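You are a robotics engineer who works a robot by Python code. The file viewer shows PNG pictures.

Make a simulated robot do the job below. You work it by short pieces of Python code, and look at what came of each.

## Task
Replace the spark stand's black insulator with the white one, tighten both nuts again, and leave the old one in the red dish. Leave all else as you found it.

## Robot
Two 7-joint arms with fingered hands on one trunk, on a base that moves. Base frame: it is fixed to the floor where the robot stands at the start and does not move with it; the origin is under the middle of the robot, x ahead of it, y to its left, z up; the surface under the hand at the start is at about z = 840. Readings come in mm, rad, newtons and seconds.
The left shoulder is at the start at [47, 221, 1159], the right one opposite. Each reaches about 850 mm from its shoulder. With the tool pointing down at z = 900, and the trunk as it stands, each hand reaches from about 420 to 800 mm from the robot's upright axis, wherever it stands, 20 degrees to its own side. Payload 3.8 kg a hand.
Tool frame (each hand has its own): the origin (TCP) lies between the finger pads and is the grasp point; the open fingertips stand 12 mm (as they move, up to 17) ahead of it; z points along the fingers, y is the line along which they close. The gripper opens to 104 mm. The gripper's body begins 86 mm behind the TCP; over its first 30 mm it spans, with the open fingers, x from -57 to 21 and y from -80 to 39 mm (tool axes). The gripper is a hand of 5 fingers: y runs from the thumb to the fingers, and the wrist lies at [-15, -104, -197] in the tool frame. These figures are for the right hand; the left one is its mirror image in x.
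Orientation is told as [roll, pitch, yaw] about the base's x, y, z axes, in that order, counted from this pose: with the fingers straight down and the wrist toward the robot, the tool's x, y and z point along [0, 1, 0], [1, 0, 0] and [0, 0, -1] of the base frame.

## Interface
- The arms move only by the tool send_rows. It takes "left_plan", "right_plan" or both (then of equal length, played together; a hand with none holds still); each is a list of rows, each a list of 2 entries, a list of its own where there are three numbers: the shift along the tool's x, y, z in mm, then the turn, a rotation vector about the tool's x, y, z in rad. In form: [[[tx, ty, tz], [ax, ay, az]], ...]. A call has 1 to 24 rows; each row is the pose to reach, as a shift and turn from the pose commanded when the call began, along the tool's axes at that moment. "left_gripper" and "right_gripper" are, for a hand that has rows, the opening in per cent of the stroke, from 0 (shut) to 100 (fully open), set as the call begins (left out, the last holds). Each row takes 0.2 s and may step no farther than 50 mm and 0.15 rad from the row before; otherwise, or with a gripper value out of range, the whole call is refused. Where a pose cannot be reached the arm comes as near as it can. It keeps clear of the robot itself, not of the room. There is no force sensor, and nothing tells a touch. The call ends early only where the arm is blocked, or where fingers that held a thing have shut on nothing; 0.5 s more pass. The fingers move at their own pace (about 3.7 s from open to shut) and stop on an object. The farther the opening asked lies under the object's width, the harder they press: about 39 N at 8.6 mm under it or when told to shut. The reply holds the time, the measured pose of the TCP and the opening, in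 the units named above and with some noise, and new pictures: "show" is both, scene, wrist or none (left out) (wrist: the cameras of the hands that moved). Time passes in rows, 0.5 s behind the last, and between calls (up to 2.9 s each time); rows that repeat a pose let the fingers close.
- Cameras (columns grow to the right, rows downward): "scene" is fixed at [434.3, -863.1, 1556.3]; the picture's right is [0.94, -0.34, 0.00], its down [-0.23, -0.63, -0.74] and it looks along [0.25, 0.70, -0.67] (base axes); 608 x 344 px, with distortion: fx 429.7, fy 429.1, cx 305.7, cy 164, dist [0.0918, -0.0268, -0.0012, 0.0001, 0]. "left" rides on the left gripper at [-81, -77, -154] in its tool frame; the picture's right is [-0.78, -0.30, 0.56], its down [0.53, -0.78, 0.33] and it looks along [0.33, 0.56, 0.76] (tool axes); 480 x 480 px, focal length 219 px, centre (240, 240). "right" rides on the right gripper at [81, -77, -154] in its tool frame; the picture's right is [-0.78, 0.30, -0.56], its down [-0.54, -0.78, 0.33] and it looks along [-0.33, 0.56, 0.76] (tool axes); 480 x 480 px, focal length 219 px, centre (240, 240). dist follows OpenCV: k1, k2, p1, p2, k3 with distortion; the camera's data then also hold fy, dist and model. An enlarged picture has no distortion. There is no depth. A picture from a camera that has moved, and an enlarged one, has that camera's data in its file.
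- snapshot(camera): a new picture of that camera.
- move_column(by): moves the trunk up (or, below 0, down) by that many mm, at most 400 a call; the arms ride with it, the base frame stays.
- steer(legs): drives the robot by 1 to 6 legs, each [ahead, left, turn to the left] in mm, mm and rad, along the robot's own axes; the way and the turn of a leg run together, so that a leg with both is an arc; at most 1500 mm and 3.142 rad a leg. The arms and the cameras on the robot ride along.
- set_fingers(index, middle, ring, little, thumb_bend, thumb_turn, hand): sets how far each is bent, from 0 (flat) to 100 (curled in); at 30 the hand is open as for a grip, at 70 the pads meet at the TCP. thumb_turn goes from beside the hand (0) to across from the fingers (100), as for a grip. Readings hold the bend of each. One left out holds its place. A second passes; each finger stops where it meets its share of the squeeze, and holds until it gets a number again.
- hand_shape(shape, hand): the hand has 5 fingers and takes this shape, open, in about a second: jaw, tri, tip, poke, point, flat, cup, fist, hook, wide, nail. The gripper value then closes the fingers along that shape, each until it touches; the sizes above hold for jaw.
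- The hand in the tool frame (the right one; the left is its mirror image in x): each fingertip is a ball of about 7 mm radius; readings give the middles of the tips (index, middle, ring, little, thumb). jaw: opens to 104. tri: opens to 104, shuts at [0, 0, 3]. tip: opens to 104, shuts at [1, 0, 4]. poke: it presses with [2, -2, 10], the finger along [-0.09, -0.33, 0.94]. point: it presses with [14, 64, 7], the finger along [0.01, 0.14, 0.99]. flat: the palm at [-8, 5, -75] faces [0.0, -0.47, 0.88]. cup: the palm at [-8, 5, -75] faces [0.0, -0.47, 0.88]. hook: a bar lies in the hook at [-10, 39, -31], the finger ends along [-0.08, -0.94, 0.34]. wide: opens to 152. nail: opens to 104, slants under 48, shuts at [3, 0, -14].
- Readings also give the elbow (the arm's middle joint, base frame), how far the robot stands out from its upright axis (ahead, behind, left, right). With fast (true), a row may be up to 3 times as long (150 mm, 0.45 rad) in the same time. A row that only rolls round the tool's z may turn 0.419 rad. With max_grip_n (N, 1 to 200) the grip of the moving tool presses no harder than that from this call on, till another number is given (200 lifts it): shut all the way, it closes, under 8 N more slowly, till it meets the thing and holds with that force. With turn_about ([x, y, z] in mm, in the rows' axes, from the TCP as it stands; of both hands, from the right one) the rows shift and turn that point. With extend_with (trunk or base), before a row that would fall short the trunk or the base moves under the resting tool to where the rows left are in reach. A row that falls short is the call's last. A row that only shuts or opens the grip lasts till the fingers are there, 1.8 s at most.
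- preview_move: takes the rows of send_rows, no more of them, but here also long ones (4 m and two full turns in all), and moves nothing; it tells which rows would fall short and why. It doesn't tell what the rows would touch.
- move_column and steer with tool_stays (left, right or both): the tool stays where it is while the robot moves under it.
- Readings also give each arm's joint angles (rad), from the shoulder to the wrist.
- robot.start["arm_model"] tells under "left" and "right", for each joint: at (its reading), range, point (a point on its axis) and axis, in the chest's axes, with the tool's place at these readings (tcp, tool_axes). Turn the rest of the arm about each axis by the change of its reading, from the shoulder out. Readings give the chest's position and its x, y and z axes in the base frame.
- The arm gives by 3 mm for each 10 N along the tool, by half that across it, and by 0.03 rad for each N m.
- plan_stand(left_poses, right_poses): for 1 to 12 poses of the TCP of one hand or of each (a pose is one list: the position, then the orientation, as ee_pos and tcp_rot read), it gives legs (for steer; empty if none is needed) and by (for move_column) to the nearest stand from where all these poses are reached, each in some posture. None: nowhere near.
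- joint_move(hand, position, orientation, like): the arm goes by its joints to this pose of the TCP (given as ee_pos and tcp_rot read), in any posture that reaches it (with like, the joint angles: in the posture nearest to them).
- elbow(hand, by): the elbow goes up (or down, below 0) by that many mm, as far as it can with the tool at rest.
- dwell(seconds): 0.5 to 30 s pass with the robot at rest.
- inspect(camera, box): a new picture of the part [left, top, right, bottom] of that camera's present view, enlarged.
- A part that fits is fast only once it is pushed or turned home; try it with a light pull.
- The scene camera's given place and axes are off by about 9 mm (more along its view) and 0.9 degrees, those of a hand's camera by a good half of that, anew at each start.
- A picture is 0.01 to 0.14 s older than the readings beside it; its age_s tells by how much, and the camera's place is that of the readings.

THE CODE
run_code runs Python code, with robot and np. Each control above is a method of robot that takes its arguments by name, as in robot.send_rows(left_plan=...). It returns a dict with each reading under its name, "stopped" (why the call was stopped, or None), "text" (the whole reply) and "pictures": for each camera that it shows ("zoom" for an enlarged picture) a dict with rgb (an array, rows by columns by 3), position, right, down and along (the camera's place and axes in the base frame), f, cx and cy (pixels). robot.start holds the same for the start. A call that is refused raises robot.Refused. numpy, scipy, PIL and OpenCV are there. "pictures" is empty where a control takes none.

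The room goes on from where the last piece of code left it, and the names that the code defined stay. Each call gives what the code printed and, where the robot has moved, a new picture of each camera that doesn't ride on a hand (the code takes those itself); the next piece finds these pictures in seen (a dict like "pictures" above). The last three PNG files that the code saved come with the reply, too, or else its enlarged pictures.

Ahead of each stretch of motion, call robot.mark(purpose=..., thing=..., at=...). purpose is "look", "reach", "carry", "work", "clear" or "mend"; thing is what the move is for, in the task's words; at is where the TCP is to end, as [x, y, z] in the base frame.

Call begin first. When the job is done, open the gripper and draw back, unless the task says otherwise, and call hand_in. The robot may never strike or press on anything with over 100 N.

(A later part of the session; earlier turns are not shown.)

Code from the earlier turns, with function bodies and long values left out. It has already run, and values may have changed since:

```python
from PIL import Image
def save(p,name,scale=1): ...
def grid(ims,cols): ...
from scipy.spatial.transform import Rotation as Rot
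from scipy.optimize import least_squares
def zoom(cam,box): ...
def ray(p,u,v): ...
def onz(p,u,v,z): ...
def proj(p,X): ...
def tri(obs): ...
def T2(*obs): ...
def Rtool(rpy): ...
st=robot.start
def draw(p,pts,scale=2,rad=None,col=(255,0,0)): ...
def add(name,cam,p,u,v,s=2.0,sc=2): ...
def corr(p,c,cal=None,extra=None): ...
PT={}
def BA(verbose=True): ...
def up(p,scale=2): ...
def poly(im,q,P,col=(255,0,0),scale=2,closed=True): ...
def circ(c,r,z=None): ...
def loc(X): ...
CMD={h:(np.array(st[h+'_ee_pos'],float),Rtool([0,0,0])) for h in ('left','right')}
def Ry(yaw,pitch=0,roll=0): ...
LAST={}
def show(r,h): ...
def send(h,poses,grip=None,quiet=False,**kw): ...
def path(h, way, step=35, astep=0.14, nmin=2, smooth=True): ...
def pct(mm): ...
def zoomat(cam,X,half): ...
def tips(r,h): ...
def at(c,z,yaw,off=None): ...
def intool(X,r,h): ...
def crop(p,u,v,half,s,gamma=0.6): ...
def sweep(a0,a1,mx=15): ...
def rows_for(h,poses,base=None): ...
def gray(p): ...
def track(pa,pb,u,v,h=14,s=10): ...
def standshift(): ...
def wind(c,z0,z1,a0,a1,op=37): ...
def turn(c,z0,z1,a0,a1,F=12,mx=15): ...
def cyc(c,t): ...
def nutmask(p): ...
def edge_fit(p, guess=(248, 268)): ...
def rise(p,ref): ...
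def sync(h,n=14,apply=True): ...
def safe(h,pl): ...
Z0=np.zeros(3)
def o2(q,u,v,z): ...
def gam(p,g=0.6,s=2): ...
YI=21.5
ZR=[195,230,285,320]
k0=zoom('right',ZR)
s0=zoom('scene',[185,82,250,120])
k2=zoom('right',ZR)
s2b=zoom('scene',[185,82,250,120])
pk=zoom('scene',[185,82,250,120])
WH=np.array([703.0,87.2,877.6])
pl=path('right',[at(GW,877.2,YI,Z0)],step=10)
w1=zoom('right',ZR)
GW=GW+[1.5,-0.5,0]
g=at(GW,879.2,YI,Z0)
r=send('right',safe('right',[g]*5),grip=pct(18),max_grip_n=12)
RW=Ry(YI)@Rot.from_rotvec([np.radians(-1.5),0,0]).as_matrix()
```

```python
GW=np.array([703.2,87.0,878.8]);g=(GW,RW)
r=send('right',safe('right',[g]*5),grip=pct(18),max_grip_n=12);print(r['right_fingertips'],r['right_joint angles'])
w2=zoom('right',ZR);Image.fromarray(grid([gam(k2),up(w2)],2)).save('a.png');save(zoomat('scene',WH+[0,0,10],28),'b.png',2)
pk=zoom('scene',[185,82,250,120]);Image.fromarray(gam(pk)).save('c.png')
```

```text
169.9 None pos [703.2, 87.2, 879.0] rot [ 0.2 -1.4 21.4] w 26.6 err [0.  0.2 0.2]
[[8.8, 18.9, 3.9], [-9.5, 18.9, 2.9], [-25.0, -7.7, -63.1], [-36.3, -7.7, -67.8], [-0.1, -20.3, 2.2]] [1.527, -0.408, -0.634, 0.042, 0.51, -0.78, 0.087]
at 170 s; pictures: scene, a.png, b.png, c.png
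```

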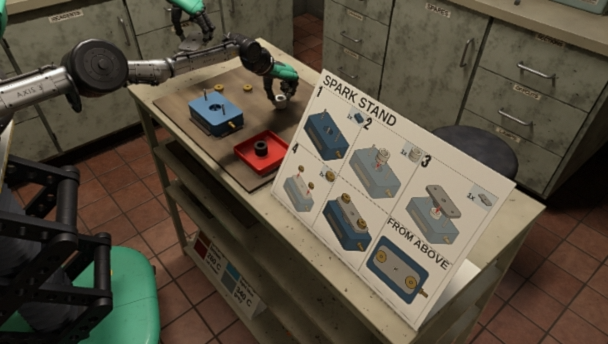

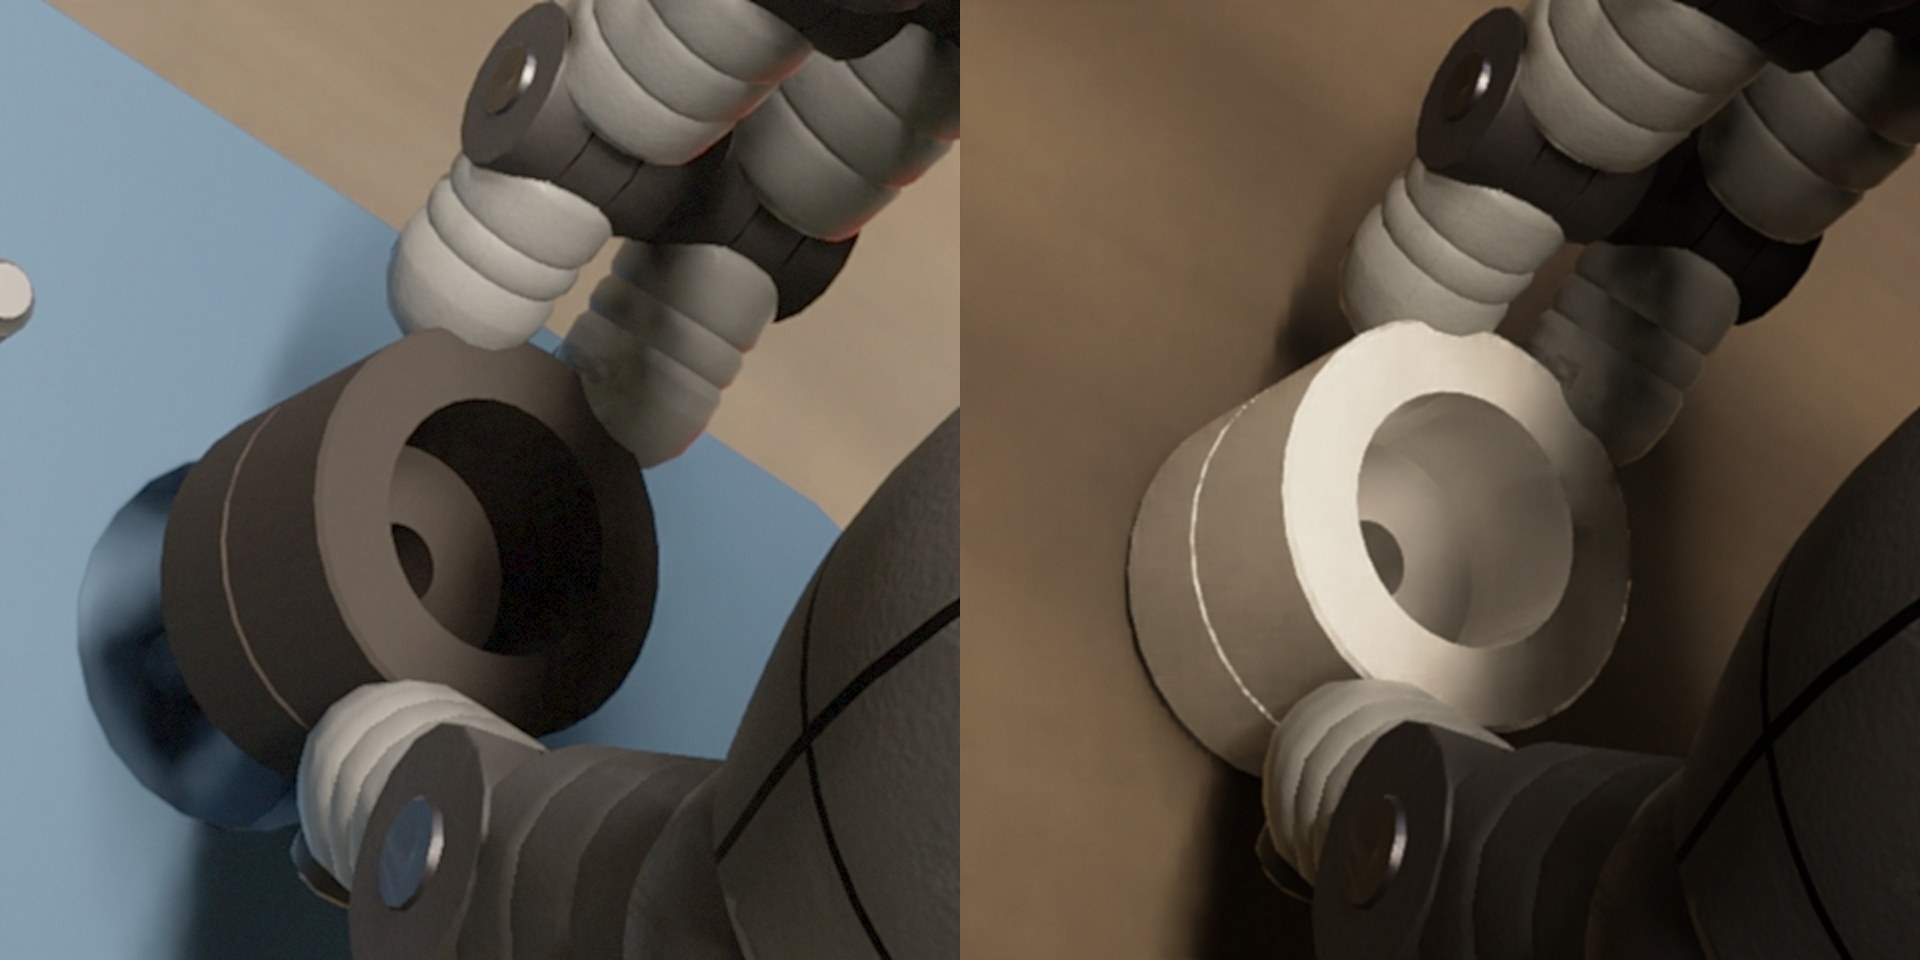

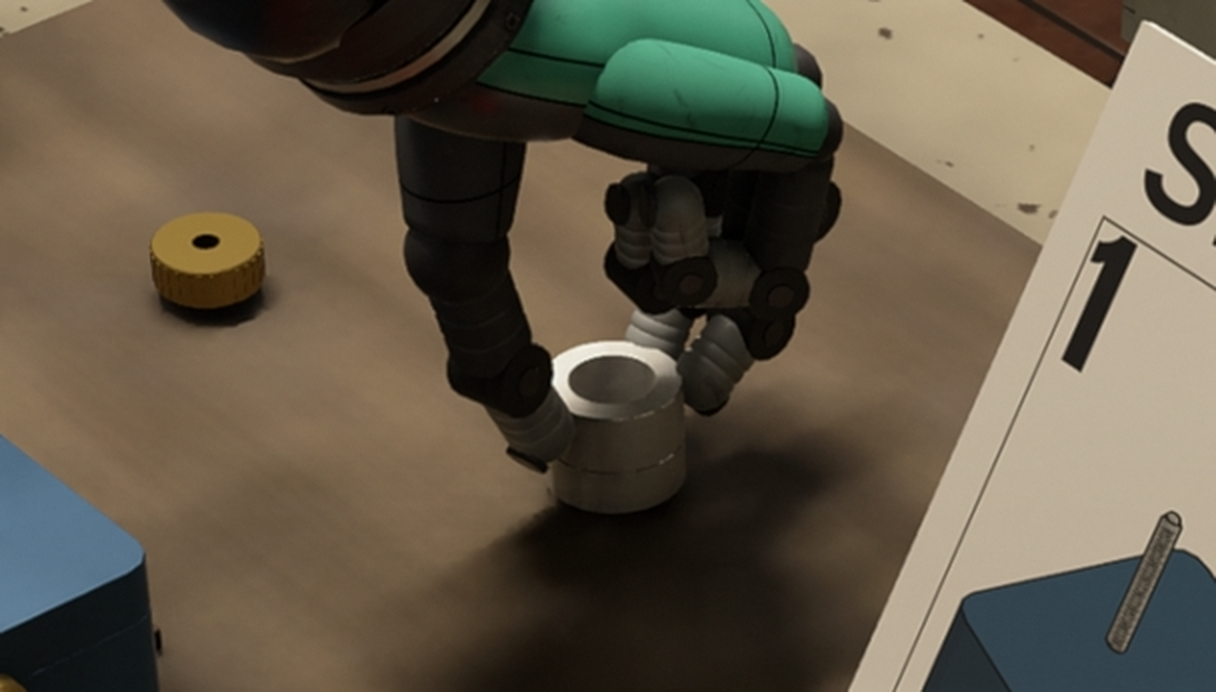

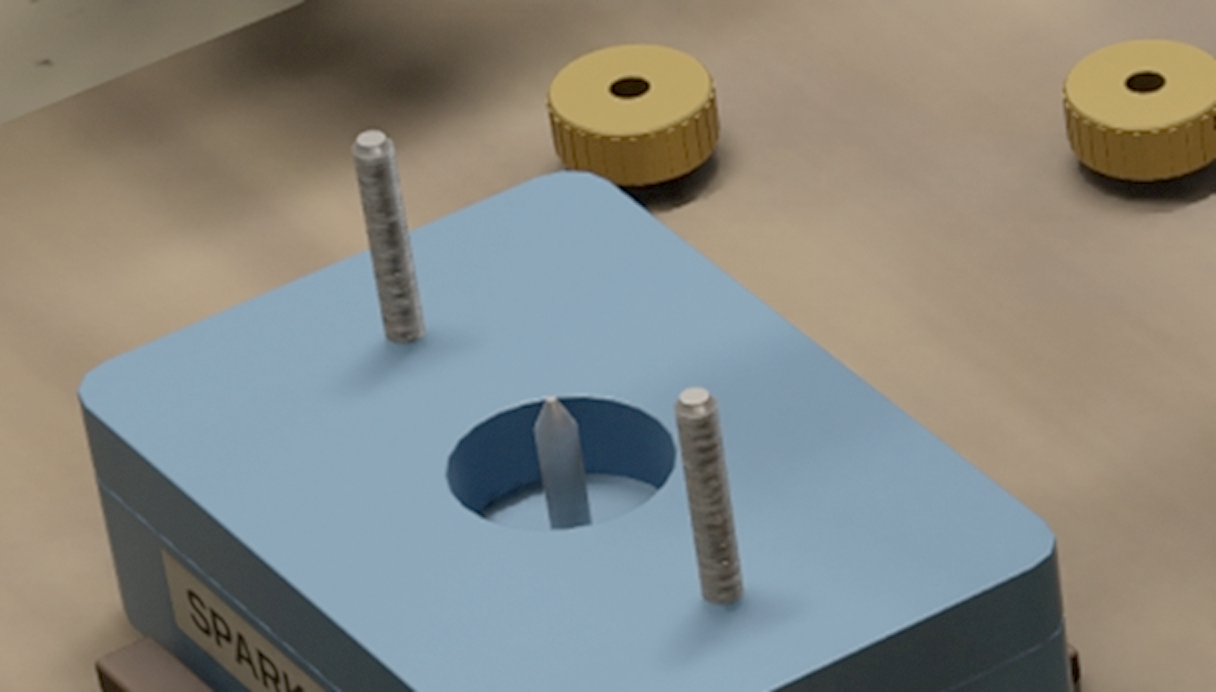

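```python
robot.mark(purpose='carry',thing='white insulator',at=[524.,81.8,904.])
pl=path('right',[([699,86.5,900],RW),([660,88,940],RW),([545,85,948],RW),([524,81.8,943],RW),([524,81.8,933],RW)],step=26)
r=send('right',safe('right',pl));print(r['right_fingertips'],r['right_joint angles'])
def three():
    return zoom('right',ZR),zoomat('left',[524,81,905],55),zoom('scene',[185,82,250,120])
w3,wl3,ws3=three()
Image.fromarray(grid([up(w3),up(wl3)],2)).save('a.png');Image.fromarray(grid([up(ws3),gam(s2b)],1)).save('b.png')
```

```text
Traceback (most recent call last):
  File "code53", line 4, in <module>
    r=send('right',safe('right',pl));print(r['right_fingertips'],r['right_joint angles'])
                   ~~~~^^^^^^^^^^^^
  File "code34", line 5, in safe
    if 'every row is in reach' not in t: raise RuntimeError(t)
                                         ^^^^^^^^^^^^^^^^^^^^^
RuntimeError: right hand would fall short: row 1, 2, 3, 4, 5, 6, 7, 8, 9, 10 (row 1: joint 2, 4 at its end (1 is at the shoulder); short by 12.0 mm and 0.0 rad; another posture of the arm reaches the last pose; with extend_with the robot looks for a place from which the rows are in reach)
right fingertips at the last pose, as now bent (base frame): [[538.0, 97.0, 930.0], [545.0, 80.0, 931.0], [525.0, 55.0, 996.0], [528.0, 45.0, 1001.0], [505.0, 74.0, 930.0]]
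at 170 s; pictures: scene
```

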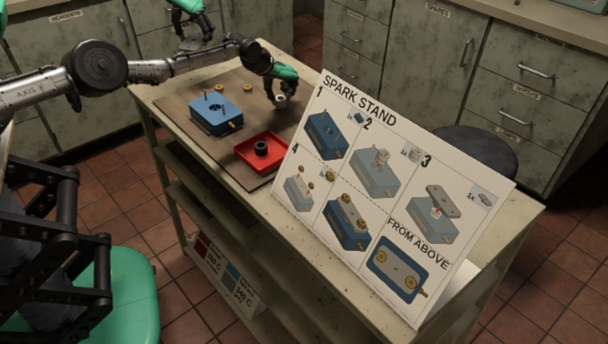

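```python
def pv(h,pl): return robot.preview_move(**{h+'_plan':rows_for(h,pl[:24])})['text'].split('\n')[0][:170]
for first in ([0,0,10],[0,-5,10],[0,-12,12],[-5,-15,12],[-10,-10,3],[3,-15,15],[-8,-25,20]):
    pl=[(GW+first,RW),(GW+2*np.array(first)+[-10,0,0],RW),([650,70,940],RW),([545,82,948],RW),([524,81.8,933],RW)]
    print(first,pv('right',pl))
```

```text
[0, 0, 10] right hand would fall short: row 2, 3, 4, 5 (row 2: joint 2, 4 at its end (1 is at the shoulder); short by 16.0 mm and 0.0 rad; another posture of the arm reaches the las
[0, -5, 10] right hand would fall short: row 1, 2, 3, 4, 5 (row 1: joint 2, 4 at its end (1 is at the shoulder); short by 11.0 mm and 0.0 rad; another posture of the arm reaches the 
[0, -12, 12] right hand would fall short: row 1, 2, 3, 4, 5 (row 1: joint 2, 4 at its end (1 is at the shoulder); short by 17.0 mm and 0.0 rad; another posture of the arm reaches the 
[-5, -15, 12] right hand would fall short: row 1, 2, 3, 4, 5 (row 1: joint 2, 4 at its end (1 is at the shoulder); short by 21.0 mm and 0.0 rad; another posture of the arm reaches the 
[-10, -10, 3] right hand would fall short: row 1, 2, 3, 4, 5 (row 1: joint 2, 4 at its end (1 is at the shoulder); short by 15.0 mm and 0.0 rad; another posture of the arm reaches the 
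[3, -15, 15] right hand would fall short: row 1, 2, 3, 4, 5 (row 1: joint 2, 4 at its end (1 is at the shoulder); short by 21.0 mm and 0.0 rad; another posture of the arm reaches the 
[-8, -25, 20] right hand would fall short: row 1, 2, 3, 4, 5 (row 1: joint 2, 4 at its end (1 is at the shoulder); short by 34.0 mm and 0.0 rad; another posture of the arm reaches the
at 170 s; pictures: scene
```

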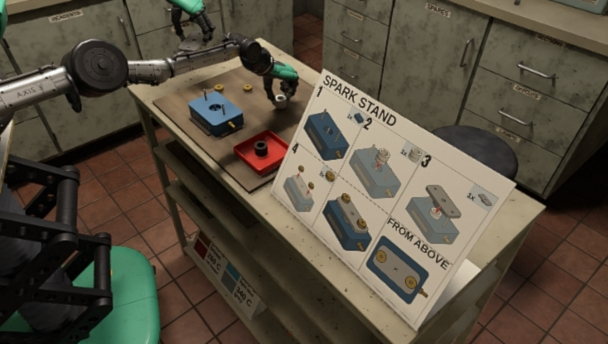

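```python
def FK(h,qs,r):
    M=st['arm_model'][h];T=np.eye(4);pts=[]
    for a,p,x,qq in zip(M['at'],M['point'],M['axis'],qs):
        p=np.array(p);pts.append((T@np.r_[p,1])[:3])
        Rr=Rot.from_rotvec(np.array(x)/np.linalg.norm(x)*(qq-a)).as_matrix();A=np.eye(4);A[:3,:3]=Rr;A[:3,3]=p-Rr@p;T=T@A
    Cx=np.array(r['chest axes']).T;c=np.array(r['chest position'])
    return c+Cx@(T@np.r_[M['tcp'],1])[:3],Cx@T[:3,:3]@np.array(M['tool_axes']).T,[c+Cx@p for p in pts]
r=LAST['r'];q0=np.array(r['right_joint angles'])
P,Rr,pts=FK('right',q0,r);print(P,np.round(pts,0))
for j4 in (0.035,0.1,0.15,0.2,0.3,0.4):
    qq=q0.copy();qq[3]=j4;pts=FK('right',qq,r)[2];print(j4,np.linalg.norm(pts[5]-pts[1]).round(2))
for dz in (10,20,30,45,60):
    for dx in (0,1.5,3,4.5,6):
        pl=[(GW+np.array([dx*0.88,dx*0.45,dz])*s,RW) for s in (0.33,0.66,1)]
        print(dz,dx,pv('right',pl)[:120])
```

```text
[704.37530095  87.92976416 878.73168078] [[  48. -151. 1160.]
 [  48. -220. 1160.]
 [ 127. -186. 1146.]
 [ 309.  -88. 1138.]
 [ 408.  -60. 1101.]
 [ 608.   34. 1073.]
 [ 640.   46. 1030.]]
0.035 621.03
0.1 622.27
0.15 622.78
0.2 622.91
0.3 621.98
0.4 619.51
10 0 every row is in reach
10 1.5 every row is in reach
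10 3 every row is in reach
10 4.5 every row is in reach
10 6 every row is in reach
20 0 right hand would fall short: row 3 (row 3: joint 2, 4 at its end (1 is at the shoulder); short by 7.0 mm and 0.0 rad; an
20 1.5 every row is in reach
20 3 every row is in reach
20 4.5 every row is in reach
20 6 every row is in reach
30 0 right hand would fall short: row 2, 3 (row 2: joint 2, 4 at its end (1 is at the shoulder); short by 11.0 mm and 0.0 rad
30 1.5 right hand would fall short: row 3 (row 3: joint 2, 4 at its end (1 is at the shoulder); short by 10.0 mm and 0.0 rad; a
30 3 every row is in reach
30 4.5 every row is in reach
30 6 every row is in reach
45 0 right hand would fall short: row 2, 3 (row 2: joint 2, 4 at its end (1 is at the shoulder); short by 16.0 mm and 0.0 rad
45 1.5 right hand would fall short: row 2, 3 (row 2: joint 2, 4 at its end (1 is at the shoulder); short by 8.0 mm and 0.0 rad;
45 3 right hand would fall short: row 3 (row 3: joint 2, 4 at its end (1 is at the shoulder); short by 8.0 mm and 0.0 rad; an
45 4.5 every row is in reach
45 6 every row is in reach
60 0 right hand would fall short: row 1, 2, 3 (row 1: joint 2, 4 at its end (1 is at the shoulder); short by 11.0 mm and 0.0 
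60 1.5 right hand would fall short: row 2, 3 (row 2: joint 2, 4 at its end (1 is at the shoulder); short by 20.0 mm and 0.0 rad
60 3 right hand would fall short: row 2, 3 (row 2: joint 2, 4 at its end (1 is at the shoulder); short by 10.0 mm and 0.0 rad
60 4.5 every row is in reach
60 6 every row is in reach
at 170 s; pictures: scene
```

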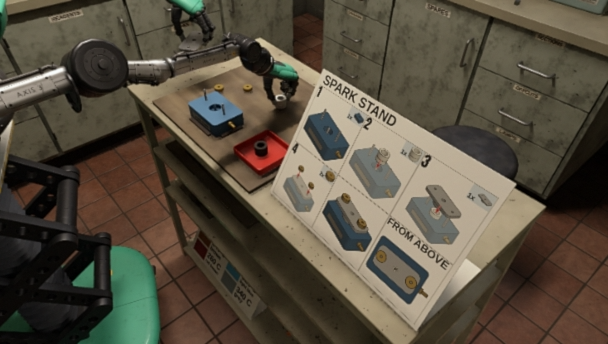

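```python
for dz,dx,dy in [(30,5,0),(30,6,0),(30,7,0),(45,8,0),(45,9,0),(30,6,-15),(45,8,-15),(45,7,-25),(45,7,10)]:
    top=GW+np.array([dx*0.91-dy*0.41,dx*0.41+dy*0.91,dz])
    pl=[(GW+(top-GW)*s,RW) for s in (0.33,0.66,1)]+[(top+[-10,-4,10],RW),([660,75,945],RW),([600,80,950],RW),([545,82,948],RW),([524,81.8,933],RW)]
    print(dz,dx,dy,pv('right',pl)[:120])
def IK(h,P,Rr,q,r):
    lo,hi=np.array(st['arm_model'][h]['range']).T
    f=lambda x:np.r_[FK(h,x,r)[0]-P,200*Rot.from_matrix(FK(h,x,r)[1]@Rr.T).as_rotvec(),0.5*(x-q)]
    return least_squares(f,np.clip(q,lo+1e-4,hi-1e-4),bounds=(lo,hi)).x
qa=IK('right',GW+[6,3,60],RW,q0,r);qb=IK('right',np.array([524,82,965]),RW,np.array([1.459,0.305,-1.393,1.672,0.819,-1.323,0.993]),r)
print(qa.round(2),qb.round(2))
for s in np.linspace(0,1,9):
    P,Rr,pts=FK('right',qa+(qb-qa)*s,r);print(P.round(),np.degrees(Rot.from_matrix(Rr@RW.T).magnitude()).round(1),pts[3].round())
```

```text
30 5 0 right hand would fall short: row 4, 5, 6, 7, 8 (row 4: joint 2, 4 at its end (1 is at the shoulder); short by 13.0 mm an
30 6 0 right hand would fall short: row 4, 5, 6, 7, 8 (row 4: joint 2, 4 at its end (1 is at the shoulder); short by 12.0 mm an
30 7 0 every row is in reach
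45 8 0 every row is in reach
45 9 0 every row is in reach
30 6 -15 right hand would fall short: row 4, 5, 6, 7, 8 (row 4: joint 2, 4 at its end (1 is at the shoulder); short by 12.0 mm an
45 8 -15 every row is in reach
45 7 -25 right hand would fall short: row 4, 5, 6, 7, 8 (row 4: joint 2, 4 at its end (1 is at the shoulder); short by 11.0 mm an
45 7 10 right hand would fall short: row 4, 5, 6, 7, 8 (row 4: joint 2, 4 at its end (1 is at the shoulder); short by 14.0 mm an
[ 1.64 -0.4  -1.09  0.05  1.01 -0.87  0.09] [ 1.5   0.31 -1.36  1.7   0.84 -1.36  0.99]
[710.  90. 939.] 0.1 [ 307.  -82. 1158.]
[711. 101. 960.] 1.5 [ 318. -105. 1152.]
[704. 108. 977.] 2.5 [ 327. -129. 1145.]
[689. 113. 987.] 2.8 [ 333. -154. 1139.]
[668. 113. 992.] 2.7 [ 338. -180. 1132.]
[640. 111. 991.] 2.3 [ 339. -205. 1126.]
[606. 105. 985.] 1.6 [ 339. -231. 1120.]
[568.  95. 976.] 0.8 [ 336. -257. 1114.]
[524.  82. 965.] 0.0 [ 330. -283. 1109.]
at 170 s; pictures: scene
```

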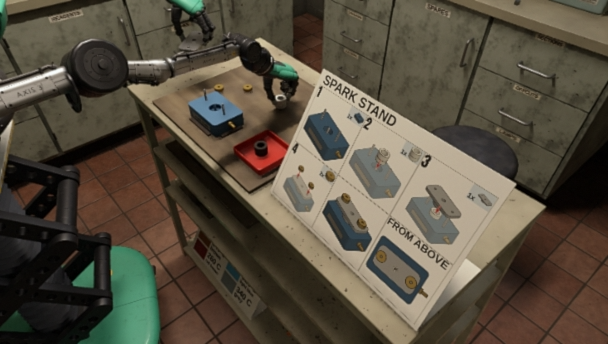

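```python
top=GW+np.array([8.5*0.91,8.5*0.41,45])
pl=[(GW+(top-GW)*s,RW) for s in (0.2,0.55,1)]+[(top+[-10,-4,12],RW)]+[(np.array(p,float),RW) for p in ([680,85,944],[650,84,950],[618,83,952],[586,82.5,952],[556,82,951],[534,81.8,948],[524,81.8,942],[524,81.8,936],[524,81.8,933])]
r=send('right',safe('right',pl));print(r['right_fingertips'],r['right_joint angles'])
def three():
    return zoom('right',ZR),zoomat('left',[524,81,905],55),zoom('scene',[185,82,250,120])
w3,wl3,ws3=three()
Image.fromarray(grid([up(w3),up(wl3)],2)).save('a.png');Image.fromarray(grid([up(ws3),gam(s2b)],1)).save('b.png')
```

```text
173.0 None pos [523.7, 80.3, 933.1] rot [ 0.2 -1.4 21.4] w 26.2 err [-0.3 -1.5  0.1]
[[8.8, 18.9, 3.9], [-9.5, 18.9, 2.9], [-24.6, -4.4, -65.8], [-37.1, -5.4, -70.9], [-0.1, -20.3, 2.2]] [1.239, 0.258, -1.166, 1.696, 0.63, -1.438, 0.86]
at 173 s; pictures: scene, a.png, b.png
```

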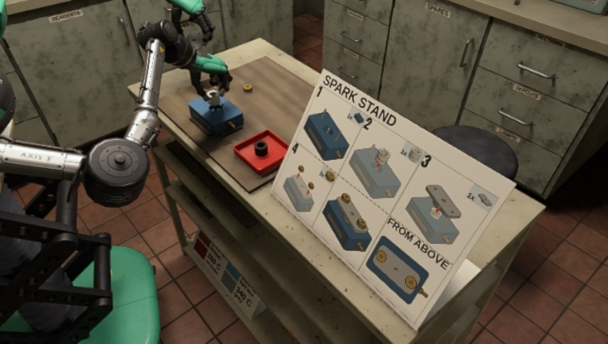

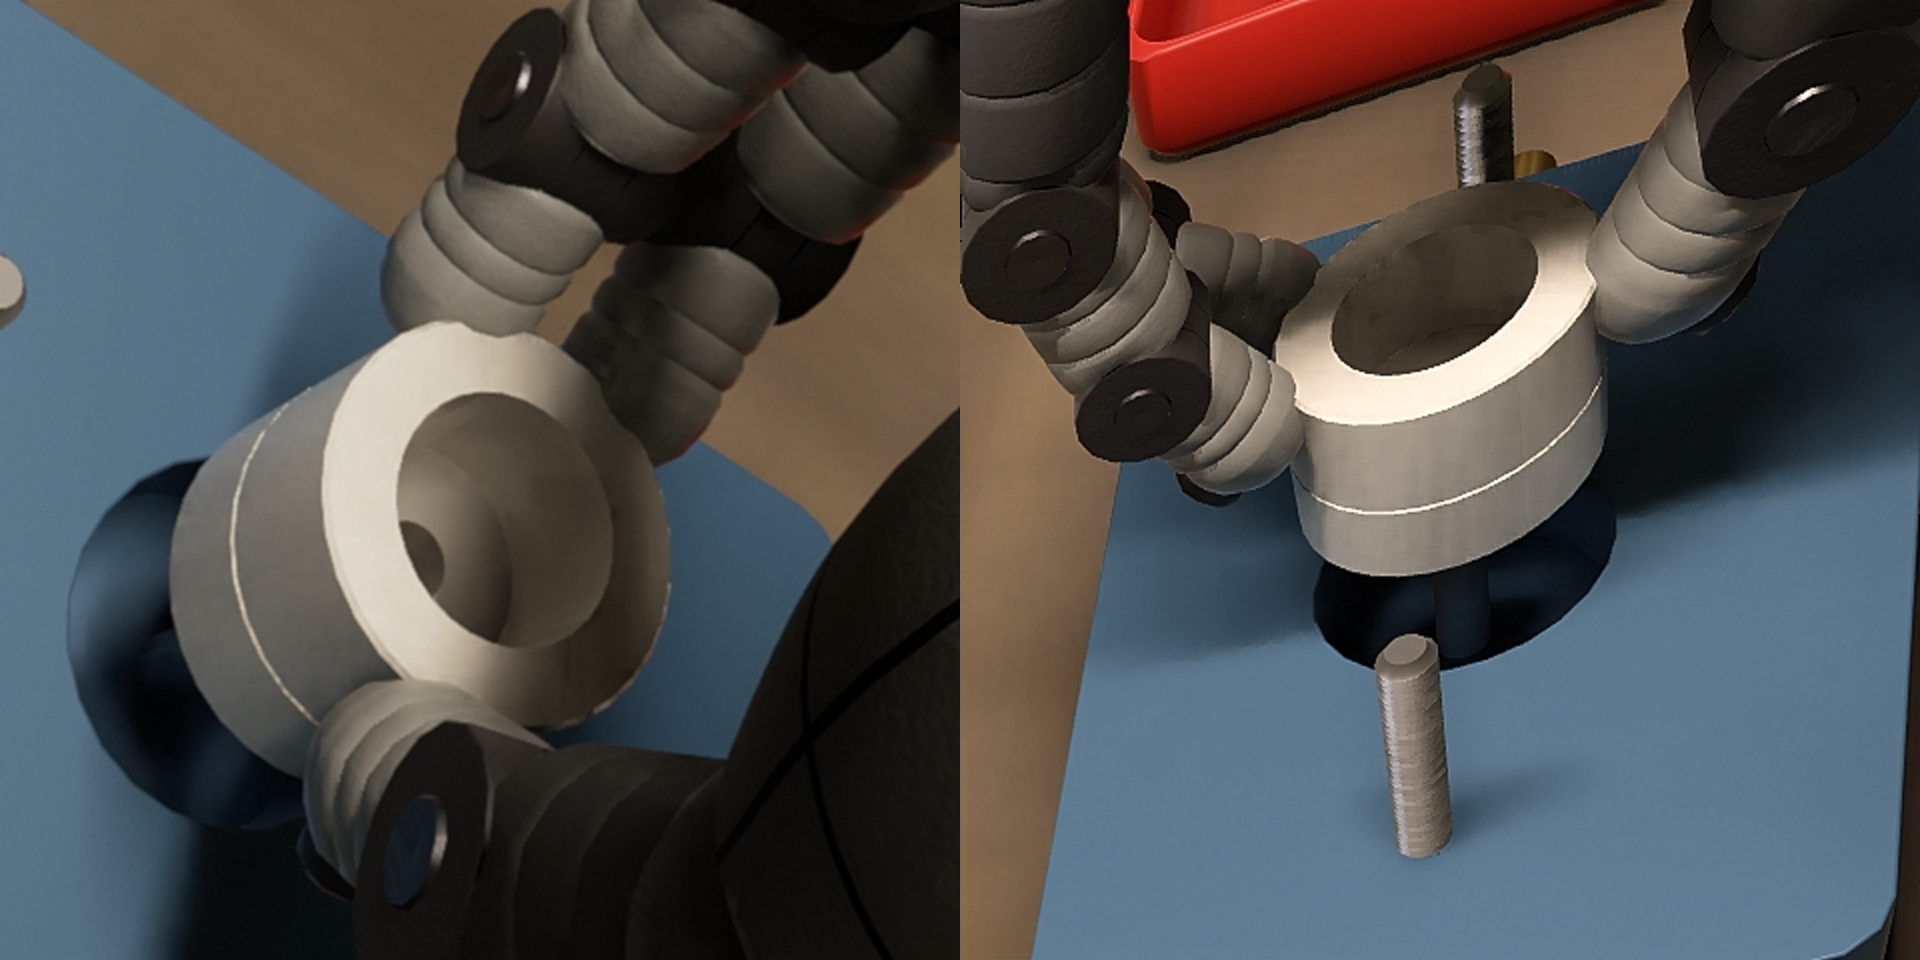

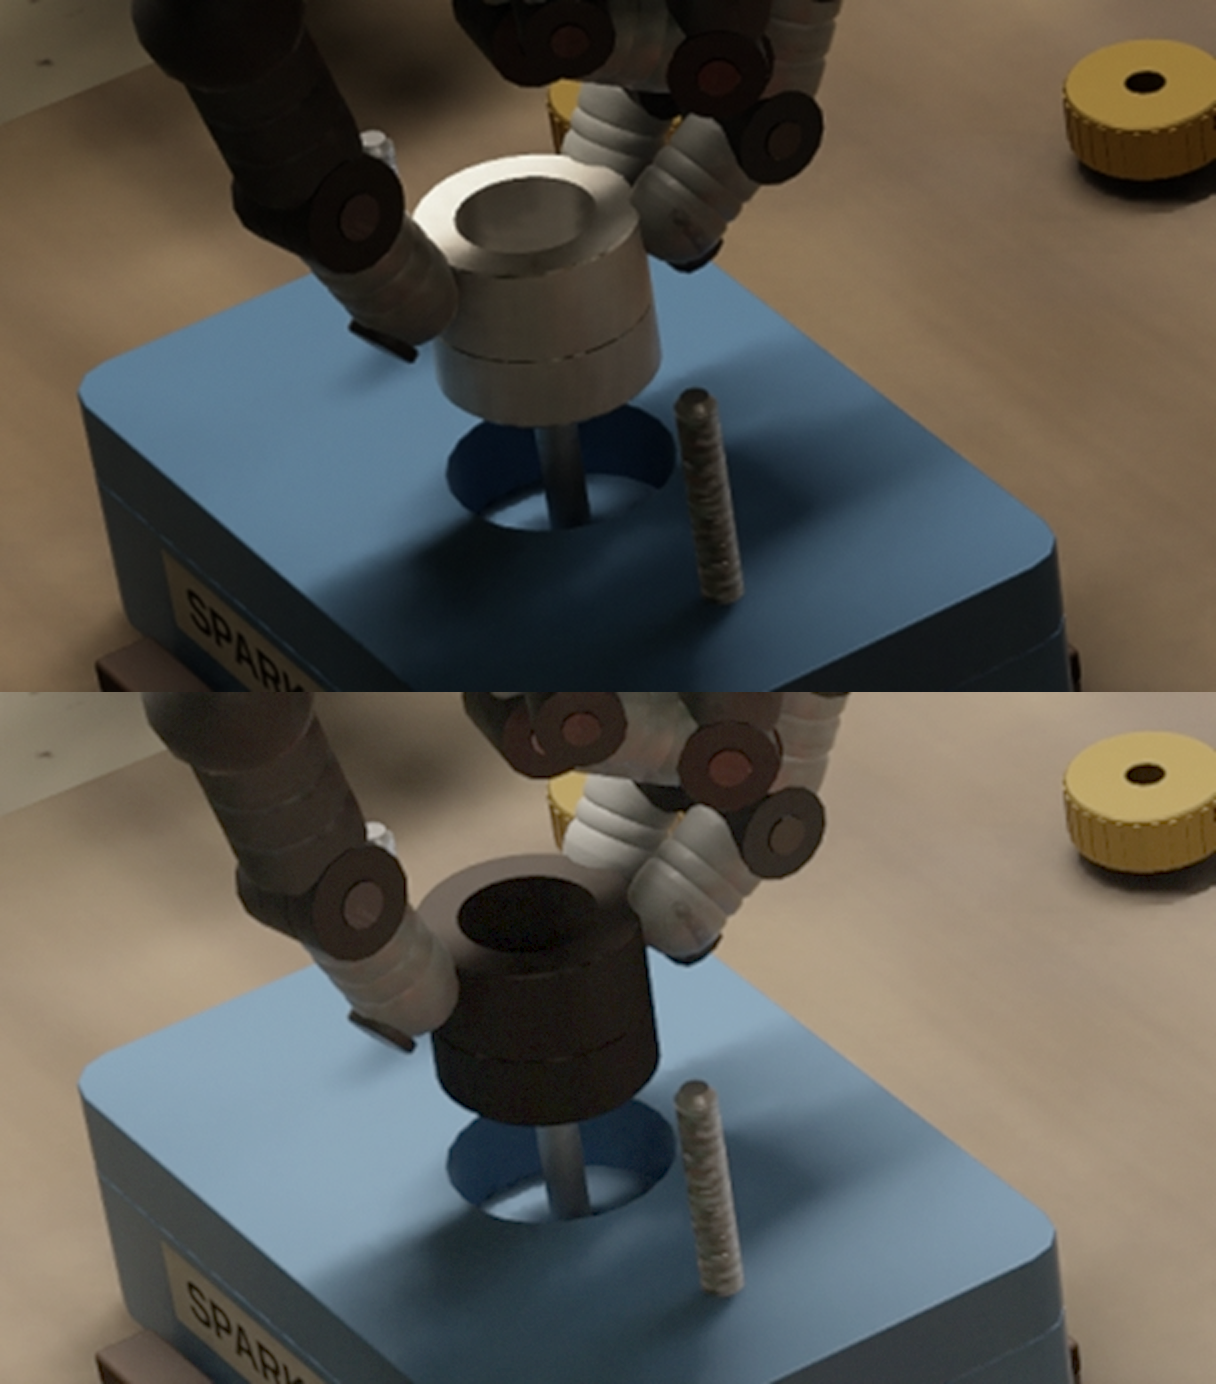

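```python
from scipy.ndimage import map_coordinates, gaussian_filter
def circ3(c,n,rad,t):
    n=np.array(n,float);n/=np.linalg.norm(n);a=np.cross([0,1,0],n);a/=np.linalg.norm(a);b=np.cross(n,a)
    return np.array(c)+rad*(np.outer(np.cos(t),a)+np.outer(np.sin(t),b))
def shiftcam(q,pairs):
    d=np.mean([np.array(uv)/2-proj(q,X) for X,uv in pairs],0);q=dict(q);q['cx']+=d[0];q['cy']+=d[1]
    print('shift',(2*d).round(1),[(np.array(uv)-2*proj(q,X)).round(1) for X,uv in pairs]);return q
q1=shiftcam(corr(wl3,'left'),[(PT['studL'],(447,649)),(PT['studR'],(523,79))])
q2=shiftcam(corr(ws3,'scene'),[(PT['studL'],(372,137)),(PT['studR'],(694,397)),(PT['pin'],(551,398))])
AX=(PT['studL']+PT['studR'])/2;print(AX,PT['pin'])
ims=[]
for p,q in ((wl3,q1),(ws3,q2)):
    im=gam(p,0.8)
    poly(im,q,circ(AX,16.5,891.8),(0,255,0))
    for rad,z in ((16,934.5),(9.7,934.8),(16,920),(16,909.8)): poly(im,q,circ(AX,rad,z))
    ims.append(im)
Image.fromarray(ims[0][150:700,250:750]).resize((1000,1100),Image.LANCZOS).save('a.png');Image.fromarray(ims[1][120:560,350:750]).resize((1000,1100),Image.LANCZOS).save('b.png')
```

```text
shift [14.7  6.2] [array([1.1, 1.3]), array([-1.1, -1.3])]
shift [-0.3  0.4] [array([ 0.6, -2.1]), array([-0.5,  0.7]), array([-0.1,  1.4])]
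[524.15462595  81.22960838 926.26832809] [524.1496543   81.47108131 903.60324827]
at 173 s; pictures: a.png, b.png
```

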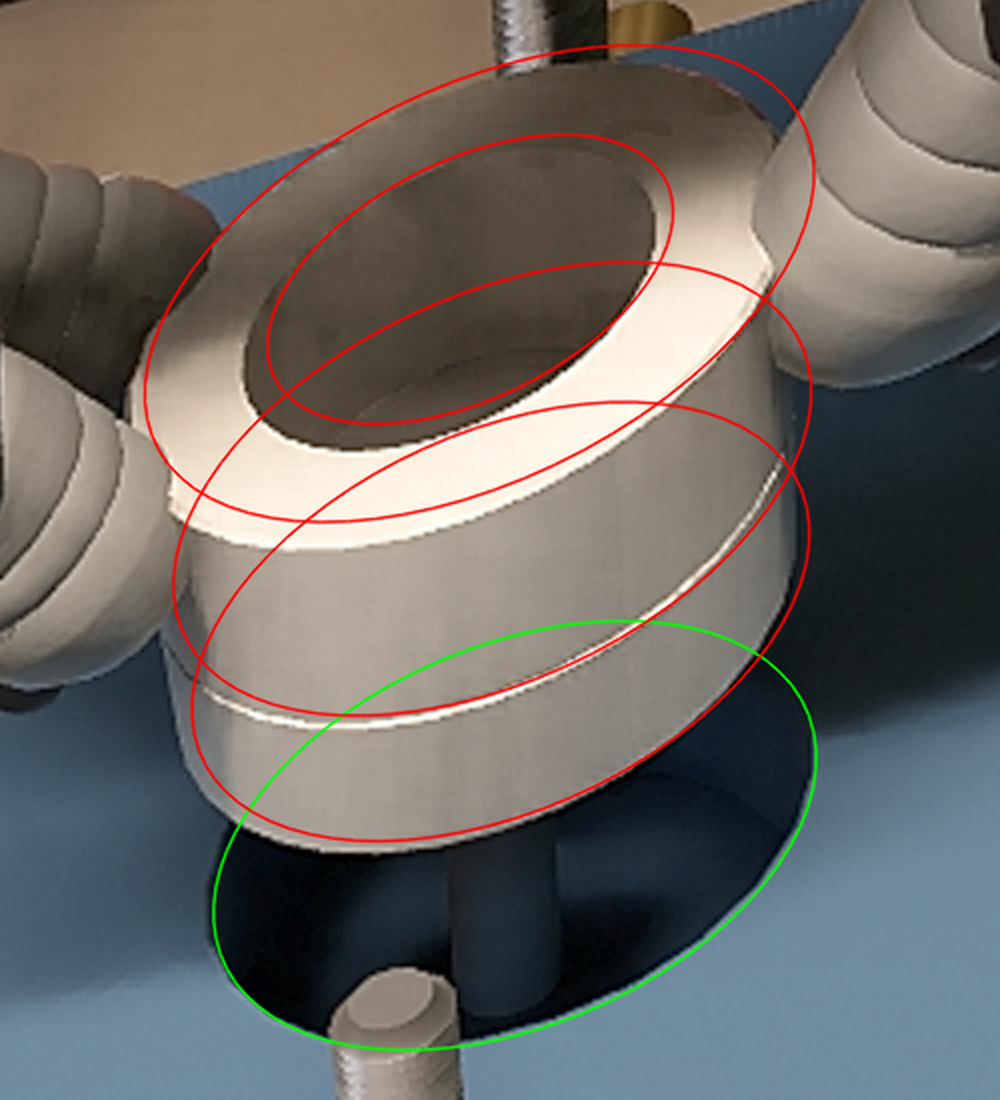

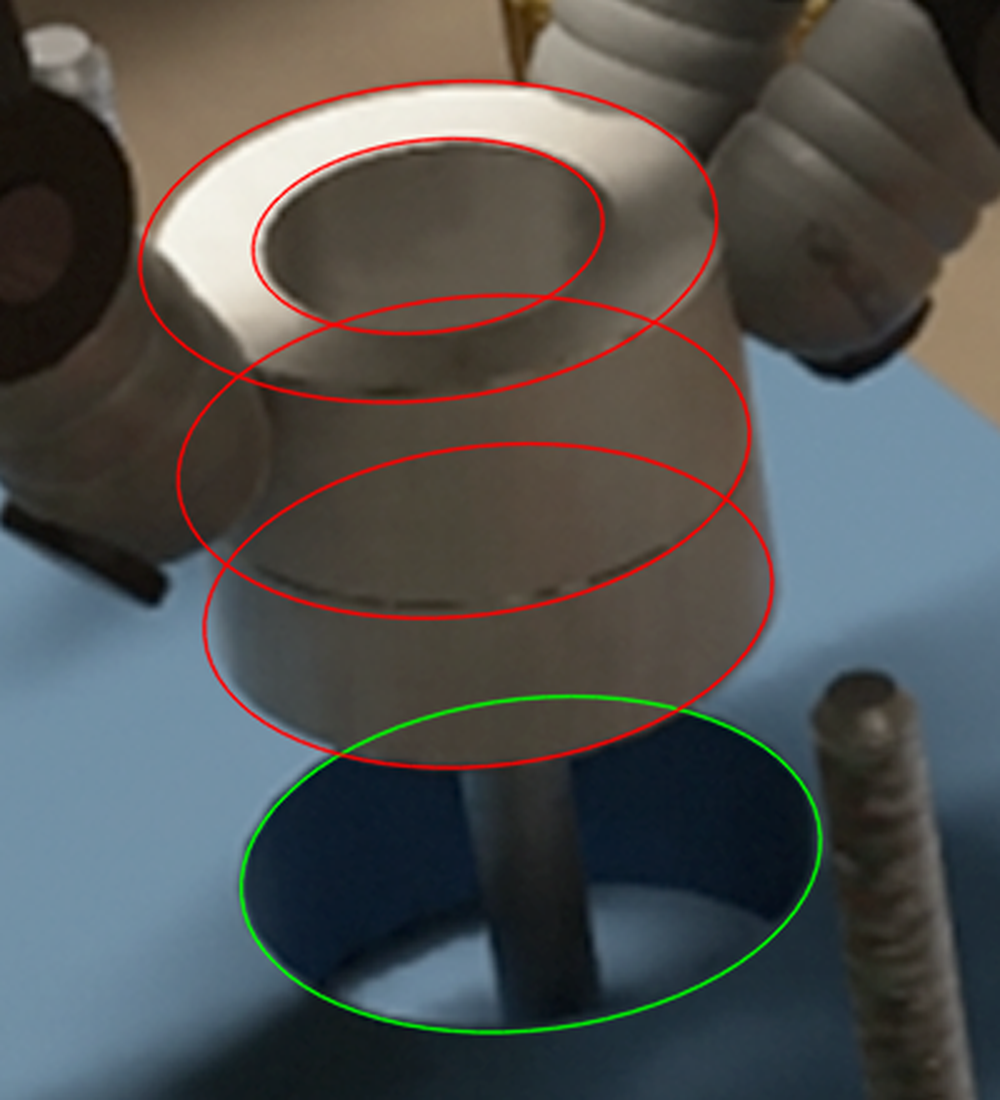

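```python
GI=np.array([523.3,81.4])
r=send('right',[(np.r_[GI,z],RW) for z in (931,928,925,922,919,917)])
w4,wl4,ws4=three()
def ov(wl,ws,top):
    ims=[]
    d,c=track(wl3,wl,447/2,660/2,20,20);print(d,c)
    qq=dict(q1);qq['cx']+=d[0];qq['cy']+=d[1]
    for p,q in ((wl,qq),(ws,q2)):
        im=gam(p,0.8);poly(im,q,circ(AX,16.5,891.8),(0,255,0))
        for rad,z in ((9.7,top),(15.8,top-25)): poly(im,q,circ(AX,rad,z))
        ims.append(im)
    Image.fromarray(ims[0][250:700,250:750]).resize((1000,900),Image.LANCZOS).save('a.png');Image.fromarray(ims[1][200:560,350:750]).resize((1000,900),Image.LANCZOS).save('b.png')
ov(wl4,ws4,918.4);save(w4,'c.png',2)
```

```text
174.7 None pos [522.2, 80.0, 917.5] rot [ 0.1 -1.4 21.4] w 26.3 err [-1.1 -1.4  0.5]
[-7.5  18.75] 0.530502438545227
at 175 s; pictures: scene, a.png, b.png, c.png
```

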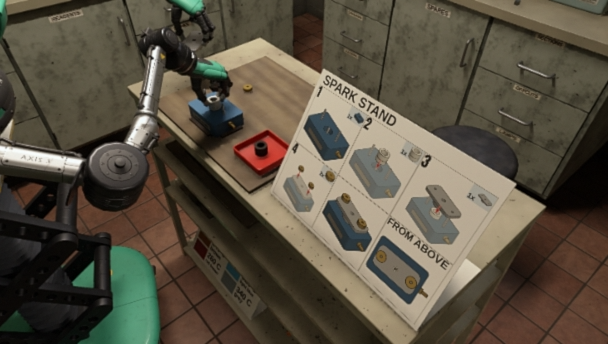

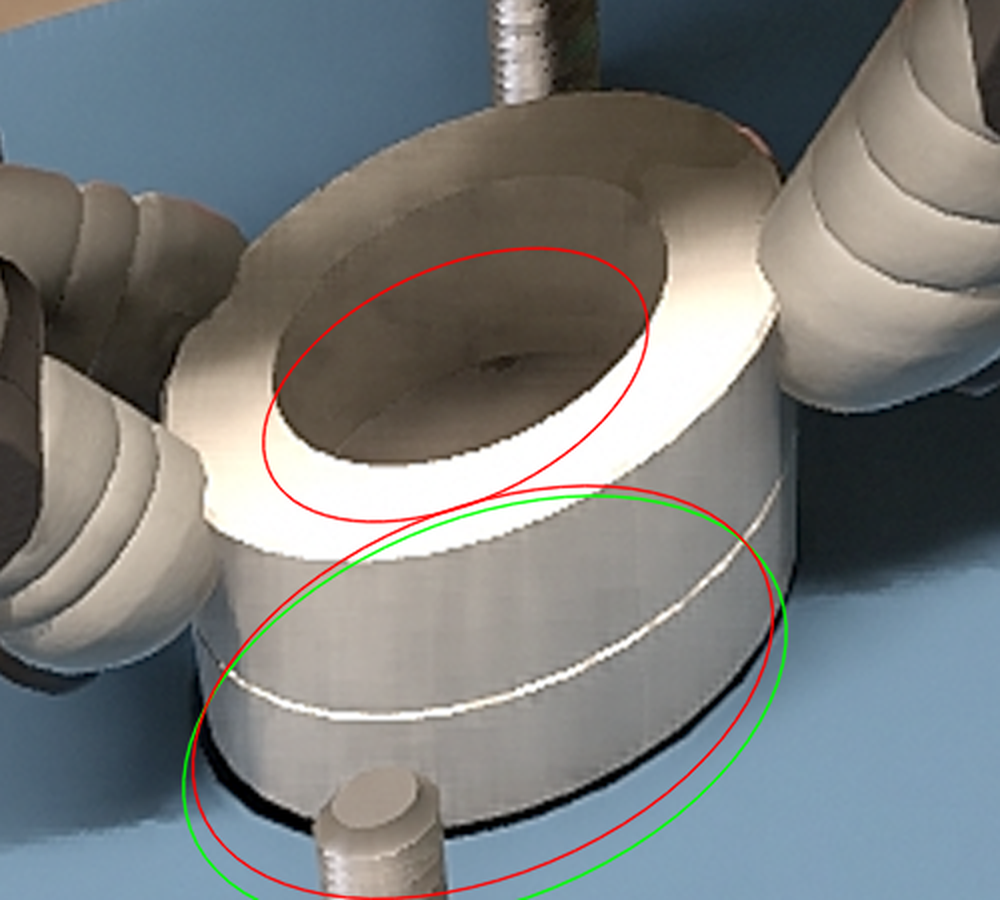

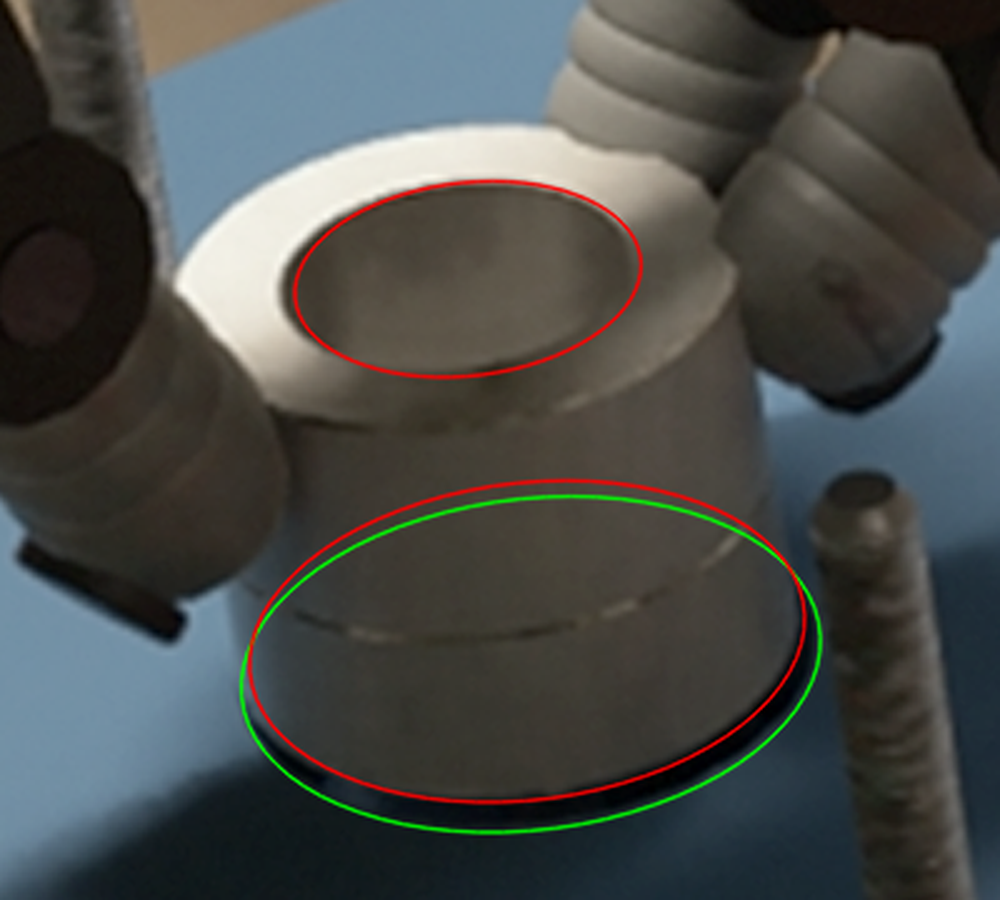

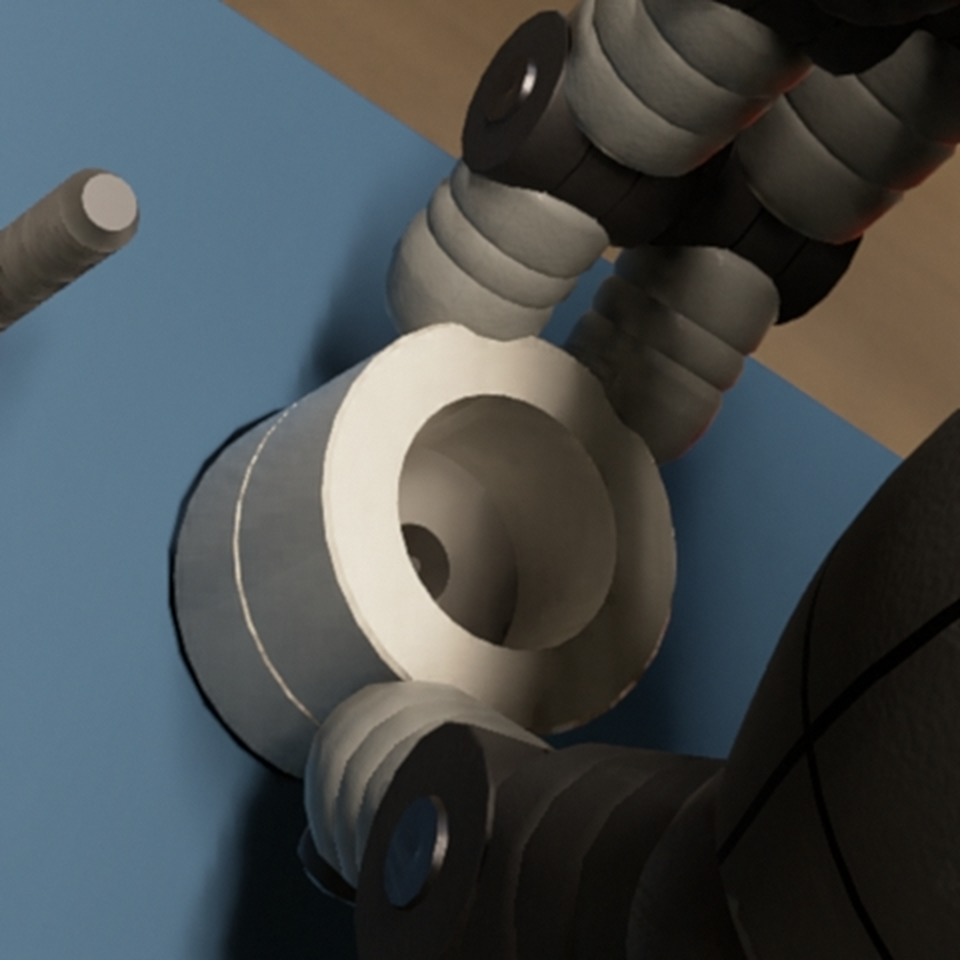

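```python
GI=np.array([523.6,81.4])
r=send('right',[(np.r_[GI,z],RW) for z in (915,912,909,906,904,902.5)])
w5,wl5,ws5=three()
Image.fromarray(grid([up(w5),gam(k0)],2)).save('a.png');Image.fromarray(grid([gam(ws5),gam(s0)],1)).save('b.png')
```

```text
176.1 None pos [524.4, 81.2, 903.6] rot [ 0.2 -1.4 21.4] w 26.2 err [ 0.8 -0.2  1.1]
at 176 s; pictures: scene, a.png, b.png
```

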